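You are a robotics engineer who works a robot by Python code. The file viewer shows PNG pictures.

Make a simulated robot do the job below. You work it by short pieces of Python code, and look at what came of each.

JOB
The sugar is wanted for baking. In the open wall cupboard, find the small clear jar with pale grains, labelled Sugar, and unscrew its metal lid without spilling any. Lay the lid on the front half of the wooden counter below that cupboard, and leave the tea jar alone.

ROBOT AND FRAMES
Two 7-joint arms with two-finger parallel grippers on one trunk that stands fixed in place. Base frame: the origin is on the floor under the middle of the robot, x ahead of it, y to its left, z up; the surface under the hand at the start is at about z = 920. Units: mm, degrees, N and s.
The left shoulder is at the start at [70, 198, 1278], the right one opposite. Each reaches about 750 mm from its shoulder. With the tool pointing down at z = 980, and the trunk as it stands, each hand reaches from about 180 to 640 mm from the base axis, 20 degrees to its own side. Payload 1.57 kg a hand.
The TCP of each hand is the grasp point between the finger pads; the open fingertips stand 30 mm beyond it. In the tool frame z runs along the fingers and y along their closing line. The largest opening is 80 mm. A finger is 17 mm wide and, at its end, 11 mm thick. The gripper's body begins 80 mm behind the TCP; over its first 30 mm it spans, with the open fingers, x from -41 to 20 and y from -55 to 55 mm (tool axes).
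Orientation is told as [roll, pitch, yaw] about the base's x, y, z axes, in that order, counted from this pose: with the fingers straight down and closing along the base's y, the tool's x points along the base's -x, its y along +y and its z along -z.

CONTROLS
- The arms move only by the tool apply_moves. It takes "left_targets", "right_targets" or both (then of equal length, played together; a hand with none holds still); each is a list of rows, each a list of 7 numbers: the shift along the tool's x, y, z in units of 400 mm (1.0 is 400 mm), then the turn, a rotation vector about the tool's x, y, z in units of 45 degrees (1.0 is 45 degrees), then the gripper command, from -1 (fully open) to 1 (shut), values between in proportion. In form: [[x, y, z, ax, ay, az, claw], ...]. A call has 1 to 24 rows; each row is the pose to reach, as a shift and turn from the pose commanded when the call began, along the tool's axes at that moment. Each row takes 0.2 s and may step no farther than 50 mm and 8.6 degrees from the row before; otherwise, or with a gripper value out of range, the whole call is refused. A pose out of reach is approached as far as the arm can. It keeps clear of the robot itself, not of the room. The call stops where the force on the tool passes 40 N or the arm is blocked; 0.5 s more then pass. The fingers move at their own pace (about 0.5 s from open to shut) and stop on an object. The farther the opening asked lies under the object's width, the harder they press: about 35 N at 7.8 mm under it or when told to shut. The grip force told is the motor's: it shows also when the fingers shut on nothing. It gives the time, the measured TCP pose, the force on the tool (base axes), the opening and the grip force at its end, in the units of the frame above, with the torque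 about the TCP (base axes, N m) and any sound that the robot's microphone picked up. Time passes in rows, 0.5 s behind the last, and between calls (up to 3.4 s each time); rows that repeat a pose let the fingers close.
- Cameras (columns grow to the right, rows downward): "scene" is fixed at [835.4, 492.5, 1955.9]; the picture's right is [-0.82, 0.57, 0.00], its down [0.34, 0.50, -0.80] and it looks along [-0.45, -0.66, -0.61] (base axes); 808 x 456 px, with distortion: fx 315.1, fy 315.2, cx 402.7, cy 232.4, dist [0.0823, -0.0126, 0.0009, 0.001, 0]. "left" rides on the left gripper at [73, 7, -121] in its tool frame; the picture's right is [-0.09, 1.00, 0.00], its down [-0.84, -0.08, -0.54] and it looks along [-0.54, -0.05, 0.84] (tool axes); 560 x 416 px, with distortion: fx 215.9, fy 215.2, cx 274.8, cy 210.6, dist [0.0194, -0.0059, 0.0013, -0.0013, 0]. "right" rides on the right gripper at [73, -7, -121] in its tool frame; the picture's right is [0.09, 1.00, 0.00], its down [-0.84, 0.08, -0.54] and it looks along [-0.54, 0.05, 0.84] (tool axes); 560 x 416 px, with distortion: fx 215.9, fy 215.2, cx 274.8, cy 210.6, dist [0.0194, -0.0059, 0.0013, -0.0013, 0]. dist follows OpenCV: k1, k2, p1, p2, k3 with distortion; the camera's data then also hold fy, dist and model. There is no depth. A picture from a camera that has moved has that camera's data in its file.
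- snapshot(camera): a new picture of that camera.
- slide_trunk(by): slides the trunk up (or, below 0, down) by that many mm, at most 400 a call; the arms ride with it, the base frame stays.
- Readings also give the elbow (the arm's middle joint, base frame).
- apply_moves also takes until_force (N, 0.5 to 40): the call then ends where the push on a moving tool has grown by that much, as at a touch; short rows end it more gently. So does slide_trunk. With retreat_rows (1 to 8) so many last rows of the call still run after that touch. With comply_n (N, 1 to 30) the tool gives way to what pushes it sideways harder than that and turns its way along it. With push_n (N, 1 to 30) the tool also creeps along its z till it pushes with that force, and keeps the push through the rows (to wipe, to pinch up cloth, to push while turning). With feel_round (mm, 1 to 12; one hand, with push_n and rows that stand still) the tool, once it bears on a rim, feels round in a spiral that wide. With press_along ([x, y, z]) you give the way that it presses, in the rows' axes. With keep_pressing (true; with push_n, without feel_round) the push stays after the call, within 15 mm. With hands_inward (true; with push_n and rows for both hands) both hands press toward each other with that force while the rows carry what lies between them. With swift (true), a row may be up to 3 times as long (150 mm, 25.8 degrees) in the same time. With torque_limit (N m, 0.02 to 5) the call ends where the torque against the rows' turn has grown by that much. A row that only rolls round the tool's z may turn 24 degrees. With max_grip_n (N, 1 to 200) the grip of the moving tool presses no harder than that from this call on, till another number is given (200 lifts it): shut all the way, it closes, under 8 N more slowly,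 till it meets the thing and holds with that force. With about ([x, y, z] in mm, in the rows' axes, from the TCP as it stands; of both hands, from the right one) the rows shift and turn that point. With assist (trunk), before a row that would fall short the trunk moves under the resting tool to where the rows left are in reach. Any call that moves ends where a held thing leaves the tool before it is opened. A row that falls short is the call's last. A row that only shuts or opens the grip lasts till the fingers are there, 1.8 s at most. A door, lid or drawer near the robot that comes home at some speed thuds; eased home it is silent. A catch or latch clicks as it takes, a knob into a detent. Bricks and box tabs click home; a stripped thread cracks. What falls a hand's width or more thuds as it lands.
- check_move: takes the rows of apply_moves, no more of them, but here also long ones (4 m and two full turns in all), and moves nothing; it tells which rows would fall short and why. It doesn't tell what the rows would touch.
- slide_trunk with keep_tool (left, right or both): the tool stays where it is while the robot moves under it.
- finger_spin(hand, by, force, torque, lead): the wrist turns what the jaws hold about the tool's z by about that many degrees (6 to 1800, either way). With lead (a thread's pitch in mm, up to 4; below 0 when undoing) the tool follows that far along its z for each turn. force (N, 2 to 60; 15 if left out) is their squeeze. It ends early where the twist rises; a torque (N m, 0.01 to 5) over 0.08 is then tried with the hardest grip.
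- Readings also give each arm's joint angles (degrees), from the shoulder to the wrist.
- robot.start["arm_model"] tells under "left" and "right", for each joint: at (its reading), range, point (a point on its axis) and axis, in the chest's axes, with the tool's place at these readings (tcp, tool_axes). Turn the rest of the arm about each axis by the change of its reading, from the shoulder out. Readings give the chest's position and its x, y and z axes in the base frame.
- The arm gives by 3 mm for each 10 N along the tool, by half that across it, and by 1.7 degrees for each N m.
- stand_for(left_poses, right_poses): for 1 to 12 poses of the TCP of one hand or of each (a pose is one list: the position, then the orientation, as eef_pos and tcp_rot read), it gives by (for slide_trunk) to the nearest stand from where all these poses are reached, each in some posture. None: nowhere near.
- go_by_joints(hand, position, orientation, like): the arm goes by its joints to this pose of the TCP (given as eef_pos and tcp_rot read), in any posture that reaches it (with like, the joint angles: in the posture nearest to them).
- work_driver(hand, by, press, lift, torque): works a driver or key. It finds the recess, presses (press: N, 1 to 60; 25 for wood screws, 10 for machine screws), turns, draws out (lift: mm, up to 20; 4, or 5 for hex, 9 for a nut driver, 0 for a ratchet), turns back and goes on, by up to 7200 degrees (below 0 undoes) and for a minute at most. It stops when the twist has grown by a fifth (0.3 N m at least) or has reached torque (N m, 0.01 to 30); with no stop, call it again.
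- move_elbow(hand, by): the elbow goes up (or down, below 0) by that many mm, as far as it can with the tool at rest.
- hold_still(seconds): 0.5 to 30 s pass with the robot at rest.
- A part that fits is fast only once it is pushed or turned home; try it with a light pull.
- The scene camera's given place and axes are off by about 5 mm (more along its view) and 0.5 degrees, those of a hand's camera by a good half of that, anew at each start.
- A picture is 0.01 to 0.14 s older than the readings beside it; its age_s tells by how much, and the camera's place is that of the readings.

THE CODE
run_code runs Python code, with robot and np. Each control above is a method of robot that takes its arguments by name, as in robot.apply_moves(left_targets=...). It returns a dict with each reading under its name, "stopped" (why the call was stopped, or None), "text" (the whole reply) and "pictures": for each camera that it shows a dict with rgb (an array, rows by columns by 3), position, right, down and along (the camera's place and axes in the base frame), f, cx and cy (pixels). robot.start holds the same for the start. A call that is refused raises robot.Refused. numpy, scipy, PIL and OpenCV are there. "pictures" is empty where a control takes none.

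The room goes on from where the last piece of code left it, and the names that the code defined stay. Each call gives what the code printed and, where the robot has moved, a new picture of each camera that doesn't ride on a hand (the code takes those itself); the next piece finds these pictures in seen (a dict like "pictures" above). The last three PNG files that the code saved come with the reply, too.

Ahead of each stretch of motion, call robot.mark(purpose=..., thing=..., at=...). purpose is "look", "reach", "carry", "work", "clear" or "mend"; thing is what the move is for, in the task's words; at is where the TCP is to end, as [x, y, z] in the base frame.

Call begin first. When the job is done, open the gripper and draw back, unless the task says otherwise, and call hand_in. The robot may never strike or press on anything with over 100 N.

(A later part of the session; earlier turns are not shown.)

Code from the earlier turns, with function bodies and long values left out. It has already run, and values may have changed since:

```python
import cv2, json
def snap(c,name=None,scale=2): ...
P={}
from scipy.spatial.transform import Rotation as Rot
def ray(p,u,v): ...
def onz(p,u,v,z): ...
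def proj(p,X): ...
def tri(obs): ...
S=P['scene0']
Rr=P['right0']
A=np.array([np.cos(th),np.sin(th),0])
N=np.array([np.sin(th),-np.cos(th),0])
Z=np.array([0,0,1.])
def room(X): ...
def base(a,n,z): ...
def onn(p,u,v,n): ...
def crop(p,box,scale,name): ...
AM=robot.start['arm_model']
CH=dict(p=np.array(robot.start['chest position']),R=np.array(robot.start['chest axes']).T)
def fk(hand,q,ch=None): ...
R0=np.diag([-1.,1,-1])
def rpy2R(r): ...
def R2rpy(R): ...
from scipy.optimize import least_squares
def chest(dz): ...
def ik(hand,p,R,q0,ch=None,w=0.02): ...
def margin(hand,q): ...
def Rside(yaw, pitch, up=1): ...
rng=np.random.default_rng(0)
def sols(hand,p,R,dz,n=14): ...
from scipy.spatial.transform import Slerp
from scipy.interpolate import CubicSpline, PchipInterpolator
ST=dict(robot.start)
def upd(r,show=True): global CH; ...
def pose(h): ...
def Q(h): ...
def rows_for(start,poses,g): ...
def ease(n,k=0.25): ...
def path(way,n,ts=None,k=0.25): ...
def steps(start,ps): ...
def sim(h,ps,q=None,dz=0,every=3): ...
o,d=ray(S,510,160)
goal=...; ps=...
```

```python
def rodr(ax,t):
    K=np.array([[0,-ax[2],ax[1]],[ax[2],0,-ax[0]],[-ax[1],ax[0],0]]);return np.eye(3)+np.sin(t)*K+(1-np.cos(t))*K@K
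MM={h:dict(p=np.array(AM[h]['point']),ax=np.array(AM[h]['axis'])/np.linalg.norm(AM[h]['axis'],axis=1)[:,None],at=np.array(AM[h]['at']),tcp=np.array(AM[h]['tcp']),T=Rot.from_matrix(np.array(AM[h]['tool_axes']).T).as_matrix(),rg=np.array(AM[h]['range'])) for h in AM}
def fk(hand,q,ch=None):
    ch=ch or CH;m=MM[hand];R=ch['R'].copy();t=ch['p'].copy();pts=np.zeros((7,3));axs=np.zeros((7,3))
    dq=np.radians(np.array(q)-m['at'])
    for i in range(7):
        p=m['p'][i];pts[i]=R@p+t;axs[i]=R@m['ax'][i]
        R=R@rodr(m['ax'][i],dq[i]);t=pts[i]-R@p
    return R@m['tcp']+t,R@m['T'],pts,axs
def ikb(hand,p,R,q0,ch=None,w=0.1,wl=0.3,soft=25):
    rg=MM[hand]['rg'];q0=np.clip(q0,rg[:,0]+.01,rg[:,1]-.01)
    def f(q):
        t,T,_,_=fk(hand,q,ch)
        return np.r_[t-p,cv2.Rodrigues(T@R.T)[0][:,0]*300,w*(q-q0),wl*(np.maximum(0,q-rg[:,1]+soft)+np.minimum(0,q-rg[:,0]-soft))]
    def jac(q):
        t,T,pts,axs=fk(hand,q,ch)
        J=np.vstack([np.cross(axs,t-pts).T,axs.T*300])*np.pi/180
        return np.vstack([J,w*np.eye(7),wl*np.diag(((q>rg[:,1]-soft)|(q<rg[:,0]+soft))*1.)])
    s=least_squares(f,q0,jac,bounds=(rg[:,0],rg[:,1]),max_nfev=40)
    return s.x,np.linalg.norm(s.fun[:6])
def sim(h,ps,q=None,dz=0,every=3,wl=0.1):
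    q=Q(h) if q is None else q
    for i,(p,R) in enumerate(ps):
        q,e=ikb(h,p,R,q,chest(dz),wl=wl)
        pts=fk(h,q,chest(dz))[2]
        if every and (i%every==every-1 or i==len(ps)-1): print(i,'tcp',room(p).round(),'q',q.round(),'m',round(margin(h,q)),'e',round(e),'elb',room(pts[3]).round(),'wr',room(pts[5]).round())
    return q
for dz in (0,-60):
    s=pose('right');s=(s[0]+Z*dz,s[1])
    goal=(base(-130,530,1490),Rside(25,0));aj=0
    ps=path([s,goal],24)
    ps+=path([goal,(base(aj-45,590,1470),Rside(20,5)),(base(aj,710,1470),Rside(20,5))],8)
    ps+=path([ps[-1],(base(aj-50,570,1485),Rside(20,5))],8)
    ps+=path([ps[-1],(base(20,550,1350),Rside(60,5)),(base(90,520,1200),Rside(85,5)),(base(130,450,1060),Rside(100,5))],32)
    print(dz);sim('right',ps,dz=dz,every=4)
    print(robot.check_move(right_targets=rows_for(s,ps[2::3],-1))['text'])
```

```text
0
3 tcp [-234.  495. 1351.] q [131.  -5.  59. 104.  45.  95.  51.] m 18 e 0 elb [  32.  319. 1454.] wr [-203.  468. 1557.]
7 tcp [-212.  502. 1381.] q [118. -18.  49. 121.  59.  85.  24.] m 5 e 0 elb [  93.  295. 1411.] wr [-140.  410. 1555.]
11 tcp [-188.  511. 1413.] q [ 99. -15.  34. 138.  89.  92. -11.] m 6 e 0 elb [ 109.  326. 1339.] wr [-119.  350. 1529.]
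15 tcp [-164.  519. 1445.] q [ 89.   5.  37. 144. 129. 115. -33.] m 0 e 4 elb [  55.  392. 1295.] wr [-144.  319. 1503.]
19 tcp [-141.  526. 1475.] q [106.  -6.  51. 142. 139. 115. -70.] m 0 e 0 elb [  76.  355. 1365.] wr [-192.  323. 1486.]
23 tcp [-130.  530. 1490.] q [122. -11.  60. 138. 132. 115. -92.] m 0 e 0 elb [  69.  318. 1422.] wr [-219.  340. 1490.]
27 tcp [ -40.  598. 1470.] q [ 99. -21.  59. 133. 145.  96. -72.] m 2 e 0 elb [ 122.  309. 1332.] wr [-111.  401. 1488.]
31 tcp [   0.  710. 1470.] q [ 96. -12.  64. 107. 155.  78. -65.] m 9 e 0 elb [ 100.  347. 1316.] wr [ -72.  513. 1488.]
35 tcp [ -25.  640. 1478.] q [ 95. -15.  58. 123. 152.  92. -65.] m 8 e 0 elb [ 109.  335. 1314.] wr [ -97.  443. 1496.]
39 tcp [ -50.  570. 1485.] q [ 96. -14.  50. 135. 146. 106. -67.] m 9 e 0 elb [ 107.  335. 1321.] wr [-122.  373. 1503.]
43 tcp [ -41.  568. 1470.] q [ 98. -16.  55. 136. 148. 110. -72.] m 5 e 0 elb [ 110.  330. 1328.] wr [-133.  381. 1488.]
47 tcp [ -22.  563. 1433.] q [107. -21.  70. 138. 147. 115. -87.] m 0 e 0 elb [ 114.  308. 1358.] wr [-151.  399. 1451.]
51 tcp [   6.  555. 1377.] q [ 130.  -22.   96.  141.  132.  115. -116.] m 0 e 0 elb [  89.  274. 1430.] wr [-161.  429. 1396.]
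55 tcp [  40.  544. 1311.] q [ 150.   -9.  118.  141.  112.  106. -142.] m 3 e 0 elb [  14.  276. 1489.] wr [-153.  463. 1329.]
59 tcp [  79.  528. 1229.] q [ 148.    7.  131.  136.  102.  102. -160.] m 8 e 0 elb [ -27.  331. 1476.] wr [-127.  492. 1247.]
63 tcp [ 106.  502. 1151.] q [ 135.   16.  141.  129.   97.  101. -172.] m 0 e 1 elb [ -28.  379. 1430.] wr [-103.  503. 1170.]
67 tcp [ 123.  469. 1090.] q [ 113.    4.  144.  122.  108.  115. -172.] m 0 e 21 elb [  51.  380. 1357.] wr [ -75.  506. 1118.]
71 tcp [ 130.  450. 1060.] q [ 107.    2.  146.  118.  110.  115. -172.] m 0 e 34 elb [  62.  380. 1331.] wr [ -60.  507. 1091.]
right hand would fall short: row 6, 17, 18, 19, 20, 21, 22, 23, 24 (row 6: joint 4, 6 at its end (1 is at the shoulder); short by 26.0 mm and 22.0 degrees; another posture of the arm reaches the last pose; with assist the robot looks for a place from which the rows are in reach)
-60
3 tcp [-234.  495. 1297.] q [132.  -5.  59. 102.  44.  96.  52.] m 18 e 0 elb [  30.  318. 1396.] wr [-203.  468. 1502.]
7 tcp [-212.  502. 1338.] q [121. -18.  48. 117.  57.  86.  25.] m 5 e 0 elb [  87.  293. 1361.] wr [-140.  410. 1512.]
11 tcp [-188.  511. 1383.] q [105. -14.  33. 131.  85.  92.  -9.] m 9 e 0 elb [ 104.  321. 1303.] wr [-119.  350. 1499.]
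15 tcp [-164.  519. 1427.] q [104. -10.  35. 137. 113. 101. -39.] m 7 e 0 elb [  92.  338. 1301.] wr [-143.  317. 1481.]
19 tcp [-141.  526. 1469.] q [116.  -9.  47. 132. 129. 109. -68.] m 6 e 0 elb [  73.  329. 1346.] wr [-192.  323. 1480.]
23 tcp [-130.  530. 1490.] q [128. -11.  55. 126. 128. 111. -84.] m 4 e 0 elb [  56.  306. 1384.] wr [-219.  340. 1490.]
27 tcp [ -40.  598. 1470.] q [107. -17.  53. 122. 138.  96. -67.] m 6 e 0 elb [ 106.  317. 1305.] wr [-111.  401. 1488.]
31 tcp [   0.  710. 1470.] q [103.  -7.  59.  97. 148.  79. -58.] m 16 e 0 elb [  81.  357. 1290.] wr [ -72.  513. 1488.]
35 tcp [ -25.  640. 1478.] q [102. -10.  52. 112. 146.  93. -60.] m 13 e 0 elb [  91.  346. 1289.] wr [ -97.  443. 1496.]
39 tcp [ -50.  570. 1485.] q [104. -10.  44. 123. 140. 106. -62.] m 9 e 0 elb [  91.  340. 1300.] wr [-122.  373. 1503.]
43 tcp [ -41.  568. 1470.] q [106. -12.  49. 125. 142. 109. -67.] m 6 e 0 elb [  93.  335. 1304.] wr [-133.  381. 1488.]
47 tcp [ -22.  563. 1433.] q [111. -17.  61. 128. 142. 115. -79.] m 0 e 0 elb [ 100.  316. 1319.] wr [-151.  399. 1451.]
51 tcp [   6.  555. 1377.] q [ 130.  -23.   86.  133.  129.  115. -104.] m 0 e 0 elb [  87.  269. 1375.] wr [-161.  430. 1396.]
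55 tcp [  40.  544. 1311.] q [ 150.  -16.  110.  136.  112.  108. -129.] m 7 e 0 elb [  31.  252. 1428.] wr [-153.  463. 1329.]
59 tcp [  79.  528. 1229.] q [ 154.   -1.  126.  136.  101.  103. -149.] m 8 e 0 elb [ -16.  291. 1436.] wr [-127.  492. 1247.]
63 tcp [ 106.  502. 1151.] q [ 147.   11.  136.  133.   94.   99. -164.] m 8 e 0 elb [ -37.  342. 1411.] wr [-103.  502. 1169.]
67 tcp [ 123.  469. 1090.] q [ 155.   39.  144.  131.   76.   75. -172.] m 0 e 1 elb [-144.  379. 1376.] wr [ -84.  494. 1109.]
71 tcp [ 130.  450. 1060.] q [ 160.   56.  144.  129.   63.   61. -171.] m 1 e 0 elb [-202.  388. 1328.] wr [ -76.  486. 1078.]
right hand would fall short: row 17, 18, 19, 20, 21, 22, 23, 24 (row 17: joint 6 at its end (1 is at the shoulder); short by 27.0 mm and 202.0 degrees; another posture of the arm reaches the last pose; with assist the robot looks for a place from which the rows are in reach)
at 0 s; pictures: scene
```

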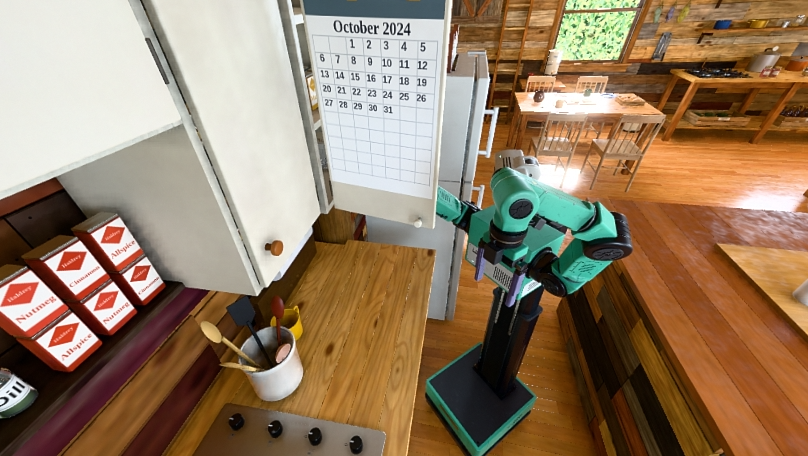

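```python
def Rx(t): return rodr([1,0,0],t)
def Ry(t): return rodr([0,1,0],t)
def Rz(t): return rodr([0,0,1],t)
def allik(h,p,R,dz=0,step=4):
    sg=1 if h=='left' else -1
    Sh=CH['p']+np.array([67.7,199.2 if sg>0 else -197.5,dz]);W=p-R[:,2]*210-Sh;D=np.linalg.norm(W);w=W/D;out=[]
    e1=np.array([27.8,0,-249.9]);rg=MM[h]['rg']
    for q5 in np.arange(-164,164.1,step):
        R5=Rz(np.radians(q5));f=np.array([-27.8,0,-285.1])+R5@np.array([0,sg*57.4,0])
        k=(D*D-e1@e1-f@f)/2
        c=e1[0]*f[0]+e1[2]*f[2];s=-e1[0]*f[2]+e1[2]*f[0];m=np.hypot(c,s)
        if abs(k)>m: continue
        q4=np.arctan2(s,c)+np.arccos(k/m)
        if not 2<np.degrees(q4)<144: continue
        R4=Ry(-q4);W0=e1+R4@f;a6=R4@R5@np.array([0,-1.,0]);w0=W0/D
        x=np.cross(w0,w);Ra=rodr(x/np.linalg.norm(x),np.arccos(w0@w));b=Ra@a6;z=R[:,2]
        kk=-(b@w)*(w@z);c=b@z-(b@w)*(w@z);s=np.cross(w,b)@z;m=np.hypot(c,s)
        if abs(kk)>m: continue
        for sn in (1,-1):
            Rs=rodr(w,np.arctan2(s,c)+sn*np.arccos(kk/m))@Ra
            e=Rot.from_matrix(Rs).as_euler('YXZ',degrees=True)
            Rw=(Rs@R4@R5).T@R@R0.T
            q6=-np.degrees(np.arctan2(Rw[0,2],Rw[2,2]));q7=np.degrees(np.arctan2(Rw[1,0],Rw[1,1]))
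            for ee in (e,np.array([e[0]+180,180-e[1],e[2]+180])):
                q=np.array([-ee[0],sg*ee[1],sg*ee[2],np.degrees(q4),sg*q5,q6,q7*(1 if sg>0 else S7)]);q=(q+180)%360-180
                if margin(h,q)>0: out.append(q)
    return np.array(out).reshape(-1,7)
print(fk('right',[0]*7)[3],fk('left',[0]*7)[3])
S7=1
for h in ('left','right'):
    p,R=pose(h);qs=allik(h,p,R);print(len(qs),[ (np.linalg.norm(fk(h,q)[0]-p).round(),np.abs(fk(h,q)[1]-R).max().round(2)) for q in qs[::8]])
```

```text
[[ 0. -1.  0.]
 [-1. -0.  0.]
 [-0. -0. -1.]
 [ 0. -1. -0.]
 [-0.  0. -1.]
 [-0. -1. -0.]
 [-0.  0. -1.]] [[ 0. -1.  0.]
 [ 1. -0. -0.]
 [ 0.  0.  1.]
 [ 0. -1.  0.]
 [ 0.  0.  1.]
 [ 0. -1.  0.]
 [ 0.  0.  1.]]
2 [(np.float64(0.0), np.float64(0.0))]
27 [(np.float64(0.0), np.float64(0.64)), (np.float64(0.0), np.float64(1.86)), (np.float64(0.0), np.float64(1.92)), (np.float64(0.0), np.float64(1.97))]
at 0 s; pictures: none, as the robot has not moved
```

```python
S7=-1
p,R=pose('right');qs=allik('right',p,R);print(len(qs),[ (np.linalg.norm(fk('right',q)[0]-p).round(),np.abs(fk('right',q)[1]-R).max().round(2)) for q in qs[::8]])
def show(h,p,R,dz,step=16,mm=3):
    print('---',room(p),dz)
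    for q in allik(h,p,R,dz,step):
        if margin(h,q)>mm: print('  ',q.round(),round(margin(h,q)),room(fk(h,q,chest(dz))[2][3]).round())
show('right',*pose('right'),0)
dz=0
show('right',base(-130,530,1490),Rside(25,0),dz)
show('right',base(0,710,1470),Rside(20,5),dz)
show('right',base(-50,570,1485),Rside(20,5),dz)
show('right',base(40,540,1300),Rside(70,5),dz)
show('right',base(130,450,1060),Rside(100,5),dz)
```

```text
27 [(np.float64(0.0), np.float64(0.0)), (np.float64(0.0), np.float64(0.0)), (np.float64(0.0), np.float64(0.0)), (np.float64(0.0), np.float64(0.0))]
--- [-245.6  491.1 1335.7] 0
   [142.   2.  67.  95.  36.  99.  68.] 16 [ -16.  317. 1481.]
   [160.   0.  82.  91.  20.  91.  82.] 10 [ -56.  269. 1514.]
   [ 127.   10.   67.   76. -124. -110. -100.] 5 [ -11.  370. 1432.]
   [ 141.    4.   82.   79. -140. -101.  -91.] 14 [ -18.  330. 1473.]
   [ 156.    1.   97.   82. -156.  -93.  -80.] 8 [ -42.  289. 1504.]
--- [-130.  530. 1490.] 0
   [ 106.  135.  -45.  140.   84.  -54. -146.] 4 [-342.  209. 1253.]
   [ -12.   65.   91.  140.   68.  -88. -154.] 4 [-275.  343. 1198.]
   [  45.   56.   46.  138.   52. -111. -165.] 4 [-180.  414. 1206.]
   [ 135.  -17.   54.  118.  -60. -103.  102.] 6 [  58.  268. 1464.]
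   [ 98. 137. -43. 116. -76.  49.   6.] 10 [-344.  197. 1276.]
   [-58.  58. 129. 116. -92.  68.   9.] 8 [-326.  272. 1233.]
   [122. 122. -51. 116. -92.  68.   9.] 25 [-326.  272. 1233.]
   [  -6.   67.   94.  117. -108.   90.    4.] 25 [-271.  352. 1209.]
   [  43.   60.   61.  118. -124.  107.   -5.] 8 [-199.  407. 1211.]
--- [   0.  710. 1470.] 0
   [107. -18.  75. 108. 148.  72. -74.] 5 [ 108.  319. 1357.]
   [ 23. 138. -25. 109.  36. -20. -80.] 9 [-250.  281. 1453.]
   [  48.   76.   -6.  109.   36.  -68. -142.] 30 [-218.  406. 1255.]
   [  57.   47.    4.  106.   20.  -82. -164.] 8 [-114.  430. 1210.]
   [ 77.   8.  25.  99. -12. -86. 159.] 13 [  46.  397. 1249.]
   [ 91.  -7.  40.  96. -28. -80. 142.] 16 [  91.  359. 1305.]
   [110. -18.  61.  93. -44. -70. 126.] 5 [ 103.  314. 1375.]
   [ 18. 143. -20.  89. -76.  13.  36.] 4 [-230.  275. 1471.]
   [157. -15. 115.  89. -76. -37. 102.] 8 [  10.  239. 1503.]
   [ 22. 131. -11.  89. -92.  25.  39.] 16 [-255.  299. 1437.]
   [  27.  111.    3.   89. -108.   42.   34.] 36 [-270.  342. 1372.]
   [  83.   86.  -34.   91. -124.   59.   22.] 40 [-246.  388. 1297.]
   [  54.   64.   12.   93. -140.   73.    8.] 24 [-185.  420. 1240.]
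   [  60.   44.   24.   96. -156.   82.   -8.] 8 [-108.  432. 1213.]
--- [ -50.  570. 1485.] 0
   [ 94. -12.  49. 134. 148. 108. -65.] 7 [ 103.  343. 1315.]
   [ -17.   77.   74.  137.   52.  -86. -136.] 7 [-272.  364. 1248.]
   [ 163.  103. -106.  137.   52.  -86. -136.] 7 [-272.  364. 1248.]
   [  48.   59.   20.  135.   36. -105. -153.] 9 [-173.  420. 1216.]
   [  88.   -2.   23.  122.  -28. -112.  145.] 3 [  82.  369. 1297.]
   [ 101.  -17.   34.  119.  -44. -102.  130.] 6 [ 113.  317. 1346.]
   [ 67. 131. -23. 115. -92.  48.  34.] 16 [-326.  231. 1362.]
   [  96.  108.  -35.  116. -108.   71.   29.] 28 [-310.  315. 1295.]
   [  21.   75.   54.  117. -124.   91.   18.] 24 [-248.  385. 1245.]
   [  53.   57.   35.  120. -140.  105.    5.] 10 [-170.  422. 1223.]
--- [  40.  540. 1300.] 0
   [ 91. 129. -72. 135. 148. -26. 136.] 9 [-339.  240. 1284.]
   [105. 129. -82. 137. 132. -30. 148.] 7 [-336.  244. 1247.]
   [-55.  49.  84. 139. 116. -38. 158.] 5 [-321.  254. 1195.]
   [125. 131. -96. 139. 116. -38. 158.] 5 [-321.  254. 1195.]
   [ 165.    2.  122.  140.  100.   92. -148.] 4 [ -58.  268. 1515.]
   [-26.  42.  66. 140. 100. -56. 165.] 4 [-270.  276. 1123.]
   [ 154.  138. -114.  140.  100.  -56.  165.] 4 [-270.  276. 1123.]
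   [  7.  26.  54. 140.  84. -85. 166.] 4 [-154.  310. 1067.]
   [  34.    8.   53.  139.   68. -112.  161.] 3 [ -29.  336. 1085.]
   [  51.  139.  -70.  138.   52.   31. -134.] 6 [-313.  228. 1394.]
   [  62.  135.  -77.  136.   36.   27. -122.] 8 [-328.  231. 1356.]
   [  72.  132.  -83.  133.   20.   25. -110.] 11 [-336.  236. 1326.]
   [ 82. 129. -89. 130.   4.  25. -96.] 14 [-338.  240. 1297.]
   [ 93. 128. -95. 126. -12.  27. -83.] 18 [-338.  246. 1269.]
   [ 106.  127. -102.  123.  -28.   31.  -69.] 20 [-333.  253. 1237.]
   [-58.  52.  71. 120. -44.  38. -56.] 8 [-320.  263. 1200.]
   [ 122.  128. -109.  120.  -44.   38.  -56.] 19 [-320.  263. 1200.]
   [-38.  49.  63. 118. -60.  48. -45.] 26 [-294.  276. 1155.]
   [ 142.  131. -117.  118.  -60.   48.  -45.] 16 [-294.  276. 1156.]
   [-15.  41.  56. 116. -76.  63. -38.] 28 [-243.  295. 1107.]
   [ 165.  139. -124.  116.  -76.   63.  -38.] 5 [-243.  295. 1107.]
   [156.   0. 114. 116. -76. -99.  55.] 14 [ -33.  287. 1503.]
   [  8.  28.  55. 116. -92.  83. -35.] 28 [-161.  319. 1074.]
   [  28.   15.   59.  117. -108.  104.  -39.] 11 [ -68.  339. 1078.]
   [  44.  140.  -50.  121. -140.  -36.   77.] 7 [-296.  237. 1419.]
   [  55.  135.  -53.  124. -156.  -30.   90.] 8 [-316.  236. 1386.]
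--- [ 130.  450. 1060.] 0
   [-39.  59.  26. 116. 148. -45.  89.] 16 [-289.  304. 1170.]
   [-33.  47.  26. 119. 132. -51. 100.] 25 [-276.  274. 1129.]
   [-26.  31.  28. 121. 116. -63. 109.] 23 [-241.  239. 1082.]
   [-15.  11.  34. 122. 100. -81. 115.] 22 [-167.  206. 1039.]
   [   1.   -9.   44.  122.   84. -104.  116.] 11 [ -64.  193. 1029.]
   [  13.   95.  -65.  117.   36.   46. -161.] 11 [-263.  375. 1278.]
   [ -47.   72.    6.  111.    4.   42. -137.] 19 [-288.  332. 1209.]
   [ -40.   63.    4.  107.  -12.   44. -124.] 26 [-287.  311. 1175.]
   [ -34.   53.    6.  104.  -28.   49. -113.] 32 [-278.  289. 1141.]
   [ -28.   42.   11.  101.  -44.   56. -102.] 38 [-259.  265. 1106.]
   [-22.  29.  18.  99. -60.  66. -93.] 44 [-224.  240. 1070.]
   [-14.  15.  28.  98. -76.  80. -88.] 35 [-171.  218. 1041.]
   [ -4.   0.  40.  97. -92.  96. -86.] 19 [-103.  206. 1028.]
   [   8.  -12.   55.   98. -108.  111.  -89.] 4 [ -35.  206. 1034.]
   [ -53.  133.  -14.   98. -108.  -76.   20.] 13 [-123.  427. 1355.]
   [ -46.  118.   -8.   99. -124.  -63.   27.] 20 [-182.  417. 1337.]
   [ -37.  105.   -6.  102. -140.  -54.   36.] 24 [-225.  401. 1311.]
   [  -3.   94.  -31.  105. -156.  -47.   47.] 8 [-254.  382. 1282.]
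at 0 s; pictures: none, as the robot has not moved
```

```python
def jl(h,q0,q1,dz=0,n=10):
    for t in np.linspace(0,1,n+1):
        q=q0+(np.array(q1)-q0)*t;p,R,pts,_=fk(h,q,chest(dz))
        print(round(t,1),'tcp',room(p).round(),'dir',room(R[:,2]).round(1),'elb',room(pts[3]).round(),'wr',room(pts[5]).round())
for q1 in ([-6,67,94,117,-108,90,4],[122,122,-51,116,-92,68,9],[-12,65,91,140,68,-88,-154],[96,108,-35,116,-108,71,29],[60,85,5,116,-116,80,24]):
    print(q1);jl('right',Q('right'),q1)
```

```text
[-6, 67, 94, 117, -108, 90, 4]
0.0 tcp [-247.  489. 1337.] dir [ 0.  0. -1.] elb [  -2.  366. 1433.] wr [-247.  489. 1547.]
0.1 tcp [-277.  425. 1282.] dir [-0.1 -0.5 -0.9] elb [  -4.  401. 1382.] wr [-259.  522. 1467.]
0.2 tcp [-297.  349. 1277.] dir [-0.1 -0.8 -0.6] elb [ -16.  424. 1327.] wr [-284.  521. 1397.]
0.3 tcp [-296.  289. 1314.] dir [ 0.1 -1.  -0.2] elb [ -38.  435. 1275.] wr [-314.  495. 1350.]
0.4 tcp [-272.  259. 1372.] dir [ 0.3 -0.9  0.2] elb [ -68.  435. 1229.] wr [-340.  453. 1330.]
0.5 tcp [-232.  267. 1430.] dir [ 0.6 -0.7  0.4] elb [-105.  426. 1194.] wr [-356.  408. 1336.]
0.6 tcp [-188.  305. 1470.] dir [ 0.8 -0.3  0.5] elb [-144.  411. 1171.] wr [-356.  369. 1362.]
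0.7 tcp [-151.  363. 1489.] dir [0.9 0.1 0.4] elb [-184.  393. 1163.] wr [-340.  342. 1399.]
0.8 tcp [-130.  426. 1491.] dir [0.8 0.5 0.3] elb [-220.  376. 1167.] wr [-308.  329. 1436.]
0.9 tcp [-125.  484. 1486.] dir [0.7 0.7 0.1] elb [-250.  361. 1183.] wr [-266.  330. 1468.]
1.0 tcp [-128.  531. 1485.] dir [ 0.4  0.9 -0. ] elb [-271.  352. 1207.] wr [-217.  341. 1489.]
[122, 122, -51, 116, -92, 68, 9]
0.0 tcp [-247.  489. 1337.] dir [ 0.  0. -1.] elb [  -2.  366. 1433.] wr [-247.  489. 1547.]
0.1 tcp [-328.  382. 1333.] dir [-0.1 -0.2 -1. ] elb [ -43.  387. 1426.] wr [-313.  434. 1536.]
0.2 tcp [-353.  260. 1348.] dir [ 0.  -0.5 -0.9] elb [ -85.  401. 1415.] wr [-354.  369. 1528.]
0.3 tcp [-324.  155. 1384.] dir [ 0.2 -0.7 -0.7] elb [-127.  407. 1400.] wr [-369.  303. 1526.]
0.4 tcp [-256.   91. 1436.] dir [ 0.5 -0.7 -0.4] elb [-167.  407. 1381.] wr [-359.  247. 1531.]
0.5 tcp [-171.   83. 1494.] dir [ 0.8 -0.6 -0.2] elb [-205.  400. 1359.] wr [-331.  211. 1540.]
0.6 tcp [ -96.  131. 1544.] dir [ 0.9 -0.3 -0. ] elb [-239.  386. 1336.] wr [-294.  199. 1550.]
0.7 tcp [ -49.  221. 1575.] dir [1.  0.  0.1] elb [-270.  365. 1311.] wr [-258.  212. 1554.]
0.8 tcp [ -41.  333. 1577.] dir [0.9 0.4 0.1] elb [-295.  339. 1285.] wr [-231.  246. 1549.]
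0.9 tcp [ -71.  442. 1547.] dir [0.7 0.7 0.1] elb [-314.  307. 1259.] wr [-217.  292. 1528.]
1.0 tcp [-131.  531. 1490.] dir [ 0.4  0.9 -0. ] elb [-326.  271. 1233.] wr [-219.  340. 1490.]
[-12, 65, 91, 140, 68, -88, -154]
0.0 tcp [-247.  489. 1337.] dir [ 0.  0. -1.] elb [  -2.  366. 1433.] wr [-247.  489. 1547.]
0.1 tcp [-331.  487. 1286.] dir [-0.4 -0.2 -0.9] elb [  -2.  401. 1379.] wr [-256.  519. 1479.]
0.2 tcp [-416.  459. 1278.] dir [-0.7 -0.3 -0.7] elb [ -13.  424. 1323.] wr [-275.  523. 1420.]
0.3 tcp [-483.  422. 1316.] dir [-0.9 -0.4 -0.3] elb [ -35.  434. 1268.] wr [-301.  508. 1377.]
0.4 tcp [-515.  392. 1390.] dir [-0.9 -0.4  0.2] elb [ -66.  433. 1221.] wr [-326.  478. 1356.]
0.5 tcp [-502.  381. 1481.] dir [-0.7 -0.3  0.6] elb [-103.  422. 1184.] wr [-344.  442. 1356.]
0.6 tcp [-446.  394. 1562.] dir [-0.5 -0.1  0.9] elb [-144.  406. 1162.] wr [-350.  406. 1376.]
0.7 tcp [-359.  427. 1609.] dir [-0.1  0.2  1. ] elb [-185.  387. 1153.] wr [-340.  376. 1406.]
0.8 tcp [-263.  470. 1610.] dir [0.2 0.5 0.8] elb [-222.  368. 1158.] wr [-312.  355. 1441.]
0.9 tcp [-180.  507. 1566.] dir [0.4 0.8 0.4] elb [-253.  353. 1175.] wr [-270.  342. 1472.]
1.0 tcp [-127.  527. 1493.] dir [0.4 0.9 0. ] elb [-275.  344. 1200.] wr [-216.  337. 1491.]
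[96, 108, -35, 116, -108, 71, 29]
0.0 tcp [-247.  489. 1337.] dir [ 0.  0. -1.] elb [  -2.  366. 1433.] wr [-247.  489. 1547.]
0.1 tcp [-318.  386. 1331.] dir [-0.1 -0.3 -0.9] elb [ -33.  389. 1419.] wr [-300.  449. 1531.]
0.2 tcp [-338.  272. 1355.] dir [-0.  -0.6 -0.8] elb [ -66.  407. 1402.] wr [-334.  397. 1524.]
0.3 tcp [-306.  176. 1403.] dir [ 0.2 -0.8 -0.6] elb [-100.  417. 1385.] wr [-345.  342. 1526.]
0.4 tcp [-234.  122. 1462.] dir [ 0.5 -0.8 -0.4] elb [-135.  421. 1367.] wr [-333.  292. 1536.]
0.5 tcp [-143.  122. 1518.] dir [ 0.8 -0.6 -0.2] elb [-169.  418. 1349.] wr [-300.  257. 1551.]
0.6 tcp [ -56.  175. 1557.] dir [ 0.9 -0.3 -0. ] elb [-202.  409. 1333.] wr [-255.  243. 1563.]
0.7 tcp [   4.  267. 1572.] dir [1.  0.1 0. ] elb [-234.  394. 1319.] wr [-206.  252. 1568.]
0.8 tcp [  25.  377. 1561.] dir [0.9 0.5 0. ] elb [-263.  372. 1308.] wr [-162.  281. 1561.]
0.9 tcp [   4.  483. 1530.] dir [ 0.7  0.8 -0. ] elb [-289.  346. 1300.] wr [-133.  324. 1539.]
1.0 tcp [ -51.  568. 1488.] dir [ 0.3  0.9 -0.1] elb [-311.  314. 1295.] wr [-123.  371. 1504.]
[60, 85, 5, 116, -116, 80, 24]
0.0 tcp [-247.  489. 1337.] dir [ 0.  0. -1.] elb [  -2.  366. 1433.] wr [-247.  489. 1547.]
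0.1 tcp [-301.  401. 1321.] dir [-0.1 -0.4 -0.9] elb [ -19.  392. 1407.] wr [-281.  476. 1516.]
0.2 tcp [-318.  306. 1343.] dir [-0.1 -0.7 -0.7] elb [ -39.  413. 1381.] wr [-307.  448. 1497.]
0.3 tcp [-295.  228. 1393.] dir [ 0.1 -0.9 -0.5] elb [ -63.  427. 1355.] wr [-320.  411. 1492.]
0.4 tcp [-237.  184. 1456.] dir [ 0.4 -0.9 -0.2] elb [ -89.  435. 1331.] wr [-317.  373. 1500.]
0.5 tcp [-156.  183. 1513.] dir [ 0.7 -0.7 -0. ] elb [-117.  438. 1310.] wr [-296.  339. 1515.]
0.6 tcp [ -72.  223. 1550.] dir [ 0.9 -0.5  0.1] elb [-146.  435. 1295.] wr [-259.  317. 1532.]
0.7 tcp [  -1.  295. 1561.] dir [ 1.  -0.1  0.1] elb [-175.  427. 1285.] wr [-210.  310. 1545.]
0.8 tcp [  43.  382. 1549.] dir [1.  0.3 0. ] elb [-202.  416. 1281.] wr [-157.  317. 1546.]
0.9 tcp [  57.  470. 1524.] dir [ 0.8  0.6 -0.1] elb [-227.  402. 1284.] wr [-106.  337. 1535.]
1.0 tcp [  44.  546. 1496.] dir [ 0.5  0.9 -0.1] elb [-249.  386. 1293.] wr [ -64.  366. 1512.]
at 0 s; pictures: none, as the robot has not moved
```

```python
def segd(a,b,c,d):
    t=np.linspace(0,1,8)[:,None];P1=a+(b-a)*t;e=d-c;u=np.clip((P1-c)@e/(e@e),0,1)[:,None];return np.linalg.norm(P1-(c+e*u),axis=1).min()
def opt(q0,q1,dz=0,n=28):
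    t=np.linspace(0,1,n+1)[:,None];B=np.hstack([np.sin(np.pi*t*k) for k in (1,2,3)]);rg=MM['right']['rg']
    def traj(x): return q0+(q1-q0)*t+B@x.reshape(3,7)
    def f(x):
        qs=traj(x);F=[fk('right',q,chest(dz)) for q in qs];Pp=np.array([a[0] for a in F])
        rot=np.array([cv2.Rodrigues(a[1].T@b[1])[0][:,0]*57.3 for a,b in zip(F,F[1:])])
        rp=room(Pp);pen=[np.maximum(0,rp[:,1]-545)*2,np.maximum(0,330-rp[:,1])*2,np.maximum(0,rp[:,0]-20)]
        pen.append([max(0,150-segd(a[0]+a[1][:,2]*30,a[0]-a[1][:,2]*100,a[2][1],a[2][3])) for a in F])
        lim=np.maximum(0,qs[2:]-rg[:,1]+18)+np.minimum(0,qs[2:]-rg[:,0]-18)
        return np.r_[np.diff(qs,axis=0).ravel(),np.diff(Pp,axis=0).ravel()*0.4,rot.ravel()*1.5,np.concatenate(pen),lim.ravel()]
    return traj(least_squares(f,np.zeros(21),max_nfev=30).x)
goal=(base(-110,520,1490),Rside(22,0))
q1,e=ikb('right',*goal,np.array([0,67,90,117,-108,90,4.]));print(q1,e)
qs=opt(Q('right'),q1)
for q in qs[::2]:
    p,R,pts,_=fk('right',q);print(q.round(),'tcp',room(p).round(),'dir',room(R[:,2]).round(1),'x',room(R[:,0]).round(1),'elb',room(pts[3]).round(),'wr',room(pts[5]).round())
s=pose('right');ps=[fk('right',q)[:2] for q in qs[1:]];print(steps(s,ps),sum(Rot.from_matrix(a[1].T@b[1]).magnitude()*57.3 for a,b in zip([s]+ps,ps)))
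aj=0
p2=path([goal,(base(aj-45,590,1470),Rside(20,5)),(base(aj,710,1470),Rside(20,5))],2)
p2+=path([p2[-1],(base(aj-50,570,1485),Rside(20,5))],1)
p2+=path([p2[-1],(base(20,550,1350),Rside(60,5)),(base(90,520,1200),Rside(85,5)),(base(130,450,1060),Rside(100,5))],7)
sim('right',ps+p2,every=2)
print(robot.check_move(right_targets=rows_for(s,ps[1::2]+p2,-1))['text'])
```

```text
[  -4.2   69.3   91.7  121.8 -112.1   91.8   11.3] 0.11589076751877007
[125.   9.  54.  97.  49. 110.  55.] tcp [-247.  489. 1337.] dir [ 0.  0. -1.] x [-0.7 -0.7 -0. ] elb [  -2.  366. 1433.] wr [-247.  489. 1547.]
[119.   7.  53.  98.  36. 105.  50.] tcp [-265.  448. 1328.] dir [-0.2 -0.3 -0.9] x [-0.7 -0.7  0.3] elb [  15.  374. 1411.] wr [-225.  502. 1527.]
[111.   7.  52.  99.  24. 102.  44.] tcp [-278.  407. 1335.] dir [-0.3 -0.5 -0.8] x [-0.6 -0.5  0.6] elb [  27.  384. 1384.] wr [-209.  515. 1501.]
[103.   8.  52.  99.  12.  99.  37.] tcp [-282.  371. 1354.] dir [-0.4 -0.7 -0.5] x [-0.5 -0.3  0.8] elb [  32.  396. 1348.] wr [-202.  528. 1468.]
[92. 11. 53. 99.  2. 99. 31.] tcp [-275.  346. 1378.] dir [-0.3 -0.9 -0.2] x [-0.5 -0.1  0.9] elb [  25.  410. 1305.] wr [-206.  538. 1429.]
[81. 16. 55. 99. -8. 99. 24.] tcp [-260.  333. 1402.] dir [-0.2 -1.   0.1] x [-0.4  0.1  0.9] elb [   6.  420. 1258.] wr [-225.  540. 1390.]
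[ 70.  22.  58.  99. -17. 100.  17.] tcp [-238.  330. 1424.] dir [ 0.1 -0.9  0.3] x [-0.4  0.2  0.9] elb [ -25.  423. 1215.] wr [-255.  529. 1359.]
[ 59.  28.  62.  99. -26. 100.  10.] tcp [-215.  335. 1442.] dir [ 0.4 -0.8  0.5] x [-0.5  0.3  0.8] elb [ -63.  420. 1183.] wr [-290.  505. 1342.]
[ 49.  35.  67. 100. -36.  99.   5.] tcp [-193.  347. 1457.] dir [ 0.6 -0.6  0.5] x [-0.5  0.3  0.8] elb [-102.  412. 1162.] wr [-320.  470. 1343.]
[ 40.  40.  73. 102. -46.  97.   1.] tcp [-172.  367. 1470.] dir [ 0.8 -0.3  0.5] x [-0.5  0.2  0.8] elb [-139.  402. 1152.] wr [-338.  430. 1358.]
[ 32.  46.  78. 105. -58.  95.  -0.] tcp [-154.  394. 1480.] dir [0.9 0.  0.5] x [-0.5  0.1  0.9] elb [-172.  391. 1150.] wr [-340.  391. 1383.]
[ 24.  51.  83. 109. -71.  94.   0.] tcp [-140.  426. 1486.] dir [0.9 0.3 0.3] x [-0.4  0.1  0.9] elb [-203.  380. 1156.] wr [-325.  358. 1415.]
[ 15.  57.  87. 113. -84.  92.   3.] tcp [-129.  461. 1488.] dir [0.8 0.6 0.2] x [-0.3  0.   1. ] elb [-230.  369. 1169.] wr [-292.  336. 1447.]
[  6.  63.  90. 118. -98.  92.   7.] tcp [-119.  494. 1487.] dir [0.6 0.8 0.1] x [-0.1  0.   1. ] elb [-254.  361. 1190.] wr [-245.  326. 1474.]
[  -4.   69.   92.  122. -112.   92.   11.] tcp [-110.  520. 1490.] dir [ 0.4  0.9 -0. ] x [ 0. -0.  1.] elb [-270.  357. 1217.] wr [-189.  325. 1490.]
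(np.float64(25.1), 10.2) 272.3082139405328
1 tcp [-265.  448. 1328.] q [123.   5.  56.  97.  33. 103.  53.] m 12 e 0 elb [  14.  361. 1427.] wr [-225.  502. 1527.]
3 tcp [-278.  407. 1335.] q [119.   3.  58.  98.  18.  99.  50.] m 16 e 0 elb [  28.  366. 1411.] wr [-209.  515. 1501.]
5 tcp [-282.  371. 1354.] q [112.   4.  59.  97.   4.  98.  47.] m 17 e 0 elb [  35.  377. 1387.] wr [-202.  528. 1468.]
7 tcp [-275.  346. 1378.] q [105.   6.  61.  97.  -8.  99.  43.] m 16 e 0 elb [  35.  392. 1355.] wr [-206.  538. 1429.]
9 tcp [-260.  333. 1402.] q [ 96.  11.  63.  96. -19. 102.  37.] m 13 e 0 elb [  24.  409. 1317.] wr [-225.  539. 1390.]
11 tcp [-238.  330. 1424.] q [ 86.  17.  64.  96. -28. 104.  30.] m 11 e 0 elb [   1.  423. 1274.] wr [-255.  529. 1359.]
13 tcp [-215.  335. 1442.] q [ 74.  24.  66.  97. -36. 106.  22.] m 9 e 0 elb [ -34.  429. 1231.] wr [-290.  505. 1342.]
15 tcp [-193.  347. 1457.] q [ 62.  32.  68.  99. -44. 105.  13.] m 10 e 0 elb [ -76.  426. 1195.] wr [-320.  470. 1343.]
17 tcp [-172.  367. 1470.] q [ 50.  39.  72. 102. -52. 102.   6.] m 13 e 0 elb [-120.  415. 1171.] wr [-338.  430. 1358.]
19 tcp [-154.  394. 1480.] q [ 39.  45.  77. 105. -62.  99.   2.] m 16 e 0 elb [-159.  401. 1161.] wr [-340.  391. 1383.]
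21 tcp [-140.  426. 1486.] q [ 30.  51.  81. 109. -73.  97.   1.] m 18 e 0 elb [-193.  388. 1162.] wr [-325.  358. 1415.]
23 tcp [-129.  461. 1488.] q [ 21.  57.  84. 113. -87.  95.   3.] m 20 e 0 elb [-221.  378. 1173.] wr [-292.  336. 1447.]
25 tcp [-119.  494. 1487.] q [  13.   63.   84.  118. -100.   95.    6.] m 20 e 0 elb [-243.  371. 1191.] wr [-245.  326. 1474.]
27 tcp [-110.  520. 1490.] q [   7.   69.   83.  122. -115.   95.   10.] m 20 e 0 elb [-258.  368. 1215.] wr [-189.  325. 1490.]
29 tcp [   0.  710. 1470.] q [ -14.   93.   59.   91. -121.   56.   25.] m 43 e 0 elb [-254.  380. 1310.] wr [ -72.  513. 1488.]
31 tcp [ -39.  568. 1466.] q [  -5.   73.   75.  118. -114.   82.   16.] m 26 e 0 elb [-266.  365. 1229.] wr [-135.  382. 1484.]
33 tcp [  20.  550. 1351.] q [ -4.  45.  61. 118. -89.  70. -21.] m 26 e 0 elb [-228.  326. 1117.] wr [-161.  445. 1369.]
35 tcp [  99.  511. 1173.] q [ -7.  21.  39. 106. -79.  77. -65.] m 38 e 0 elb [-173.  261. 1051.] wr [-110.  503. 1192.]
37 tcp [ 130.  450. 1060.] q [-12.  12.  30.  97. -79.  83. -87.] m 32 e 0 elb [-160.  215. 1038.] wr [ -76.  486. 1078.]
right hand would fall short: row 12, 20, 21, 22, 23, 24 (row 12: joint 6 at its end (1 is at the shoulder); short by 30.0 mm and 285.0 degrees; another posture of the arm reaches the last pose; with assist the robot looks for a place from which the rows are in reach)
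at 0 s; pictures: scene
```

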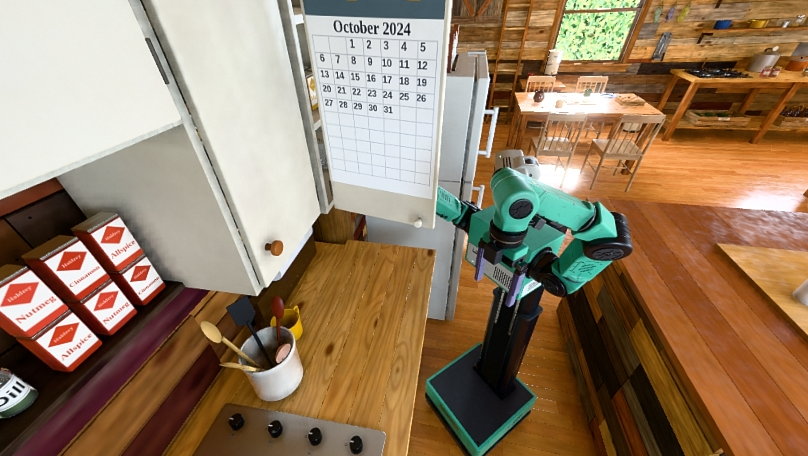

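```python
def rows_for(start,poses,g):
    p0,R0_=start;out=[];prev=np.zeros(3)
    gs=np.broadcast_to(g,(len(poses),))
    for (p,R),gi in zip(poses,gs):
        v=Rot.from_matrix(R0_.T@R).as_rotvec(degrees=True);n=np.linalg.norm(v)
        if n>1:
            v2=v-360*v/n
            if np.linalg.norm(v2-prev)<np.linalg.norm(v-prev): v=v2
        prev=v
        out.append([*map(float,R0_.T@(p-p0)/400),*map(float,v/45),float(gi)])
    return out
print('long',robot.check_move(right_targets=rows_for(s,ps[1::2]+p2,-1))['text'])
for dz in (-60,-120):
    pp=path([s,(goal[0]-Z*dz,goal[1])],12)+[(p-Z*dz,R) for p,R in p2]
    print('short',dz,robot.check_move(right_targets=rows_for(s,pp,-1))['text'])
# plain long-way turn about one axis
v=Rot.from_matrix(s[1].T@goal[1]).as_rotvec(degrees=True);v=v-360*v/np.linalg.norm(v);print(np.linalg.norm(v))
pl=[(s[0]+(goal[0]-s[0])*t,s[1]@Rot.from_rotvec(v*t,degrees=True).as_matrix()) for t in np.linspace(0,1,25)[1:]]
sim('right',pl+p2,every=2)
print('axis',robot.check_move(right_targets=rows_for(s,pl[1::2]+p2,-1))['text'])
```

```text
long every row is in reach
short -60 right hand would fall short: row 18, 19, 20, 21, 22 (row 18: the arm would meet the robot's body; short by 62.0 mm and 18.0 degrees; another posture of the arm reaches the last pose; with assist the robot looks for a place from which the rows are in reach)
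short -120 right hand would fall short: row 18, 19, 20, 21, 22 (row 18: the arm would meet the robot's body; short by 36.0 mm and 11.0 degrees; another posture of the arm reaches the last pose; with assist the robot looks for a place from which the rows are in reach)
195.9284602371941
1 tcp [-234.  493. 1349.] q [139.  12.  63.  84.  40. 115.  77.] m 0 e 0 elb [ -43.  346. 1469.] wr [-272.  513. 1554.]
3 tcp [-223.  496. 1361.] q [165.  16.  84.  72.  24. 115. 110.] m 0 e 1 elb [-122.  296. 1504.] wr [-300.  526. 1554.]
5 tcp [-212.  498. 1374.] q [170.  17.  87.  77.  28. 115. 126.] m 0 e 24 elb [-136.  287. 1506.] wr [-314.  520. 1535.]
7 tcp [-200.  501. 1387.] q [170.  16.  86.  83.  37. 115. 138.] m 0 e 43 elb [-135.  285. 1508.] wr [-323.  512. 1515.]
9 tcp [-189.  503. 1400.] q [170.  15.  86.  90.  47. 115. 152.] m 0 e 51 elb [-132.  282. 1509.] wr [-331.  501. 1498.]
11 tcp [-178.  506. 1413.] q [170.  13.  85.  97.  58. 115. 165.] m 0 e 49 elb [-126.  276. 1512.] wr [-335.  485. 1486.]
13 tcp [-167.  508. 1426.] q [170.  10.  83. 108.  66. 115. 172.] m 0 e 42 elb [-115.  265. 1517.] wr [-340.  452. 1462.]
15 tcp [-155.  510. 1439.] q [170.   7.  80. 122.  73. 115. 172.] m 0 e 67 elb [-106.  256. 1521.] wr [-338.  411. 1417.]
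17 tcp [-144.  513. 1451.] q [168.   4.  80. 135.  82. 115. 172.] m 0 e 105 elb [ -94.  254. 1522.] wr [-319.  377. 1370.]
19 tcp [-133.  515. 1464.] q [170.   6.  85. 144.  93. 112. 172.] m 0 e 145 elb [-101.  255. 1521.] wr [-296.  366. 1326.]
21 tcp [-121.  518. 1477.] q [170.  10. 106. 144. 121. 103. 172.] m 0 e 193 elb [-107.  273. 1515.] wr [-247.  408. 1291.]
23 tcp [-110.  520. 1490.] q [170.   4. 136. 144. 164.  87. 172.] m 0 e 220 elb [ -76.  261. 1519.] wr [-145.  425. 1286.]
25 tcp [   0.  710. 1470.] q [170.  13. 147. 101. 164.  29. 172.] m 0 e 125 elb [ -97.  284. 1512.] wr [ -97.  563. 1419.]
27 tcp [ -39.  568. 1466.] q [170.   6. 146. 139. 164.  76. 172.] m 0 e 195 elb [ -78.  266. 1518.] wr [-102.  450. 1290.]
29 tcp [  20.  550. 1351.] q [170.  23. 141. 144. 125.  81. 172.] m 0 e 139 elb [-133.  313. 1494.] wr [-110.  450. 1232.]
31 tcp [  99.  511. 1173.] q [160.  41. 141. 139.  90.  72. 172.] m 0 e 57 elb [-164.  371. 1437.] wr [ -99.  457. 1160.]
33 tcp [ 130.  450. 1060.] q [109.   8. 147. 124. 101. 115. 172.] m 0 e 20 elb [  38.  396. 1337.] wr [ -89.  478. 1081.]
axis right hand would fall short: row 3, 4, 5, 6, 7, 8, 9, 10, 11, 12, 13, 14, 15, 16, 17, 18, 19, 20, 21, 22 (row 3: joint 1, 6 at its end (1 is at the shoulder); short by 15.0 mm and 13.0 degrees; another posture of the arm reaches the last pose; with assist the robot looks for a place from which the rows are in reach)
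at 0 s; pictures: scene
```

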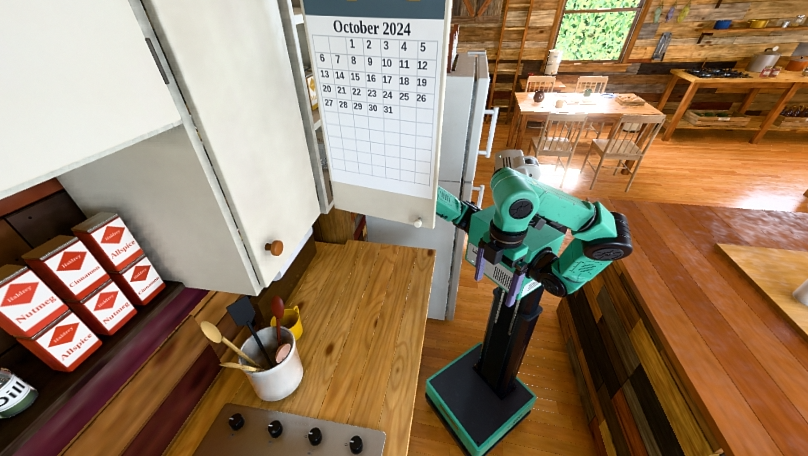

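```python
def opt(q0,q1,dz=0,n=28):
    t=np.linspace(0,1,n+1)[:,None];rg=MM['right']['rg']
    def traj(x,t=t): return q0+(q1-q0)*t+np.hstack([np.sin(np.pi*t*k) for k in (1,2,3)])@x.reshape(3,7)
    def f(x):
        qs=traj(x);F=[fk('right',q,chest(dz)) for q in qs];Pp=np.array([a[0] for a in F])
        rot=np.array([cv2.Rodrigues(a[1].T@b[1])[0][:,0]*57.3 for a,b in zip(F,F[1:])])
        rp=room(Pp);wr=room([a[2][5] for a in F]);fe=room([a[2][5]-a[3][5]*57 for a in F])
        pen=[np.maximum(0,rp[:,1]-545)*2,np.maximum(0,315-rp[:,1])*2,np.maximum(0,wr[:,1]-510)*2,np.maximum(0,fe[:,1]-540)*2]
        pen.append([max(0,150-segd(a[0]+a[1][:,2]*30,a[0]-a[1][:,2]*100,a[2][1],a[2][3])) for a in F])
        lim=np.maximum(0,qs[2:]-rg[:,1]+18)+np.minimum(0,qs[2:]-rg[:,0]-18)
        return np.r_[np.diff(qs,axis=0).ravel(),np.diff(Pp,axis=0).ravel()*0.4,rot.ravel()*2,np.concatenate(pen),lim.ravel()]
    return traj(least_squares(f,np.zeros(21),max_nfev=40).x,np.linspace(0,1,401)[:,None])
qd=opt(Q('right'),q1)
for q in qd[::25]:
    p,R,pts,ax=fk('right',q);print(q.round(),'tcp',room(p).round(),'dir',room(R[:,2]).round(1),'cam',room(p+R@[73,-7,-121]).round(),'elb',room(pts[3]).round(),'wr',room(pts[5]).round(),'fe',room(pts[5]-ax[5]*57).round())
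dense=[fk('right',q)[:2] for q in qd]
off=s[0]-dense[0][0];dense=[(p+off*(1-i/400),R) for i,(p,R) in enumerate(dense)]
cum=np.r_[0,np.cumsum([Rot.from_matrix(a[1].T@b[1]).magnitude()*57.3 for a,b in zip(dense,dense[1:])])];print(cum[-1])
at=lambda d: dense[min(400,int(np.searchsorted(cum,d)))]
leg1=[at(d) for d in ease(24,0.07)*185];leg2=[at(d) for d in 185+ease(13,0.2)*(cum[-1]-185)]
print(steps(s,leg1),steps(leg1[-1],leg2),room(leg1[-1][0]),room(leg1[-1][1][:,2]))
print(robot.check_move(right_targets=rows_for(s,leg1,-1))['text'])
print(robot.check_move(right_targets=rows_for(s,leg1[2::3]+leg2[::3]+p2,-1))['text'])
rw=np.array(rows_for(s,leg1,-1));print(np.linalg.norm(np.diff(rw[:,3:6],axis=0),axis=1)*45,np.linalg.norm(rw[:,3:6],axis=1)*45)
```

```text
[125.   9.  54.  97.  49. 110.  55.] tcp [-247.  489. 1337.] dir [ 0.  0. -1.] cam [-303.  442. 1458.] elb [  -2.  366. 1433.] wr [-247.  489. 1547.] fe [-257.  432. 1547.]
[121.   5.  53. 101.  36. 106.  50.] tcp [-257.  443. 1326.] dir [-0.1 -0.2 -1. ] cam [-295.  426. 1461.] elb [  18.  366. 1419.] wr [-227.  490. 1529.] fe [-231.  435. 1542.]
[115.   3.  53. 104.  23. 102.  45.] tcp [-264.  397. 1327.] dir [-0.3 -0.5 -0.9] cam [-286.  416. 1465.] elb [  36.  369. 1400.] wr [-209.  492. 1506.] fe [-208.  441. 1532.]
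[108.   2.  53. 106.  12.  99.  39.] tcp [-265.  357. 1338.] dir [-0.3 -0.7 -0.7] cam [-275.  414. 1467.] elb [  48.  375. 1372.] wr [-196.  497. 1479.] fe [-186.  455. 1516.]
[ 99.   3.  53. 107.   2.  98.  33.] tcp [-261.  328. 1358.] dir [-0.3 -0.8 -0.4] cam [-266.  421. 1464.] elb [  53.  386. 1335.] wr [-190.  505. 1445.] fe [-171.  476. 1490.]
[ 89.   6.  54. 107.  -7.  97.  26.] tcp [-249.  313. 1381.] dir [-0.3 -1.  -0.1] cam [-260.  432. 1456.] elb [  47.  398. 1291.] wr [-193.  513. 1409.] fe [-165.  499. 1456.]
[ 78.  10.  56. 107. -14.  97.  19.] tcp [-232.  309. 1403.] dir [-0.1 -1.   0.1] cam [-261.  442. 1444.] elb [  28.  407. 1245.] wr [-209.  516. 1373.] fe [-172.  518. 1417.]
[ 68.  16.  59. 106. -21.  98.  13.] tcp [-212.  315. 1422.] dir [ 0.1 -0.9  0.4] cam [-268.  444. 1435.] elb [  -2.  411. 1204.] wr [-235.  509. 1346.] fe [-194.  528. 1381.]
[ 58.  22.  62. 105. -29.  98.   7.] tcp [-193.  325. 1436.] dir [ 0.4 -0.8  0.5] cam [-279.  437. 1433.] elb [ -40.  411. 1173.] wr [-267.  492. 1333.] fe [-227.  525. 1357.]
[ 50.  29.  67. 105. -36.  98.   3.] tcp [-175.  337. 1449.] dir [ 0.6 -0.6  0.5] cam [-289.  421. 1441.] elb [ -79.  408. 1154.] wr [-297.  465. 1335.] fe [-264.  509. 1349.]
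[ 43.  35.  71. 106. -45.  98.  -1.] tcp [-160.  353. 1460.] dir [ 0.8 -0.4  0.5] cam [-292.  402. 1457.] elb [-117.  402. 1147.] wr [-320.  432. 1349.] fe [-297.  484. 1354.]
[ 37.  42.  76. 108. -54.  97.  -2.] tcp [-146.  373. 1471.] dir [ 0.9 -0.1  0.5] cam [-287.  384. 1479.] elb [-151.  396. 1147.] wr [-330.  397. 1372.] fe [-321.  453. 1370.]
[ 30.  47.  80. 110. -65.  96.  -2.] tcp [-135.  398. 1480.] dir [0.9 0.2 0.4] cam [-273.  372. 1501.] elb [-181.  388. 1153.] wr [-326.  364. 1399.] fe [-334.  420. 1393.]
[ 23.  53.  84. 113. -76.  95.  -1.] tcp [-127.  428. 1486.] dir [0.9 0.4 0.3] cam [-251.  370. 1523.] elb [-209.  379. 1162.] wr [-309.  339. 1428.] fe [-332.  391. 1421.]
[ 15.  58.  87. 116. -88.  93.   3.] tcp [-121.  461. 1488.] dir [0.7 0.6 0.2] cam [-222.  376. 1542.] elb [-234.  370. 1176.] wr [-278.  324. 1455.] fe [-314.  368. 1451.]
[   6.   64.   89.  119. -100.   93.    7.] tcp [-116.  493. 1488.] dir [0.6 0.8 0.1] cam [-187.  390. 1555.] elb [-255.  362. 1194.] wr [-236.  321. 1477.] fe [-283.  353. 1479.]
[  -4.   69.   92.  122. -112.   92.   11.] tcp [-110.  520. 1490.] dir [ 0.4  0.9 -0. ] cam [-149.  405. 1563.] elb [-270.  357. 1217.] wr [-189.  325. 1490.] fe [-241.  346. 1501.]
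270.4819934360332
(np.float64(25.1), 8.7) (np.float64(16.6), 8.1) [-149.5  367.2 1467.6] [ 0.9 -0.2  0.5]
every row is in reach
every row is in reach
[ 7.4  8.2  8.4  7.9  8.2  8.4  7.8  8.7  8.1  8.2  8.2  8.3  8.4  9.2
  8.5  9.4  8.8  9.7  9.9 10.  10.1  8.5  5.2] [  3.6  11.   19.1  27.5  35.4  43.4  51.6  59.2  67.5  75.   82.4  89.6
  96.6 103.2 109.9 115.7 121.6 126.5 131.5 136.3 140.8 145.2 148.8 151. ]
at 0 s; pictures: scene
```

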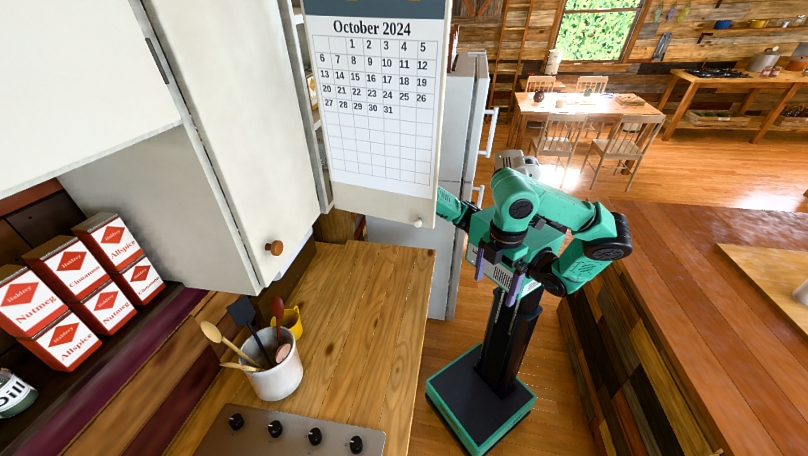

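```python
sl=Slerp(cum,Rot.from_matrix([d[1] for d in dense]));pp=PchipInterpolator(cum,np.array([d[0] for d in dense]))
at=lambda d:(pp(min(d,cum[-1])),sl(min(d,cum[-1])).as_matrix())
leg1=[at(d) for d in ease(24,0.1)*232];print(steps(s,leg1))
robot.mark(purpose='reach',thing='sugar jar',at=[float(x) for x in leg1[-1][0]])
r=upd(robot.apply_moves(right_targets=rows_for(s,leg1,-1),swift=True))
print(room(pose('right')[0]),room(ST['right_elbow']))
P['r1']=snap('right')
```

```text
(np.float64(31.9), 10.5)
clock: 5.9
left_eef_pos: [386.7, 196.8, 1441.0]
left_tcp_rot: [0.1, 0.0, 0.0]
left_ft_force: [0.2, -0.5, -0.6]
left_moment: [0.04, 0.03, 0.03]
left_finger_gap: 80.1
left_gripper_force: 0.1
left_joint angles: [167.9, 22.3, -134.0, 69.8, 153.1, -115.3, 33.1]
left_elbow: [138.1, 272.4, 1508.4]
right_eef_pos: [227.0, -397.7, 1488.5]
right_tcp_rot: [-149.5, 75.3, 43.4]
right_ft_force: [-0.3, 0.1, 1.7]
right_moment: [-0.01, 0.01, -0.01]
right_finger_gap: 80.1
right_gripper_force: 0.0
right_joint angles: [30.3, 55.5, 79.8, 114.5, -85.4, 99.7, 2.3]
right_elbow: [137.7, -418.1, 1175.0]
right joints allow a turn about the tool's z of: [170.0, -170.0]
trunk travel left (down, up): [-852.0, 88.0]
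chest position: [1.4, -1.2, 1278.3]
chest axes: [[1.0, 0.0, -0.0012], [0.0, 1.0, 0.0009], [0.0012, -0.0009, 1.0]]
[-123.8  440.9 1488.5] [-201.   391.6 1175. ]
at 6 s; pictures: scene, right.png
```

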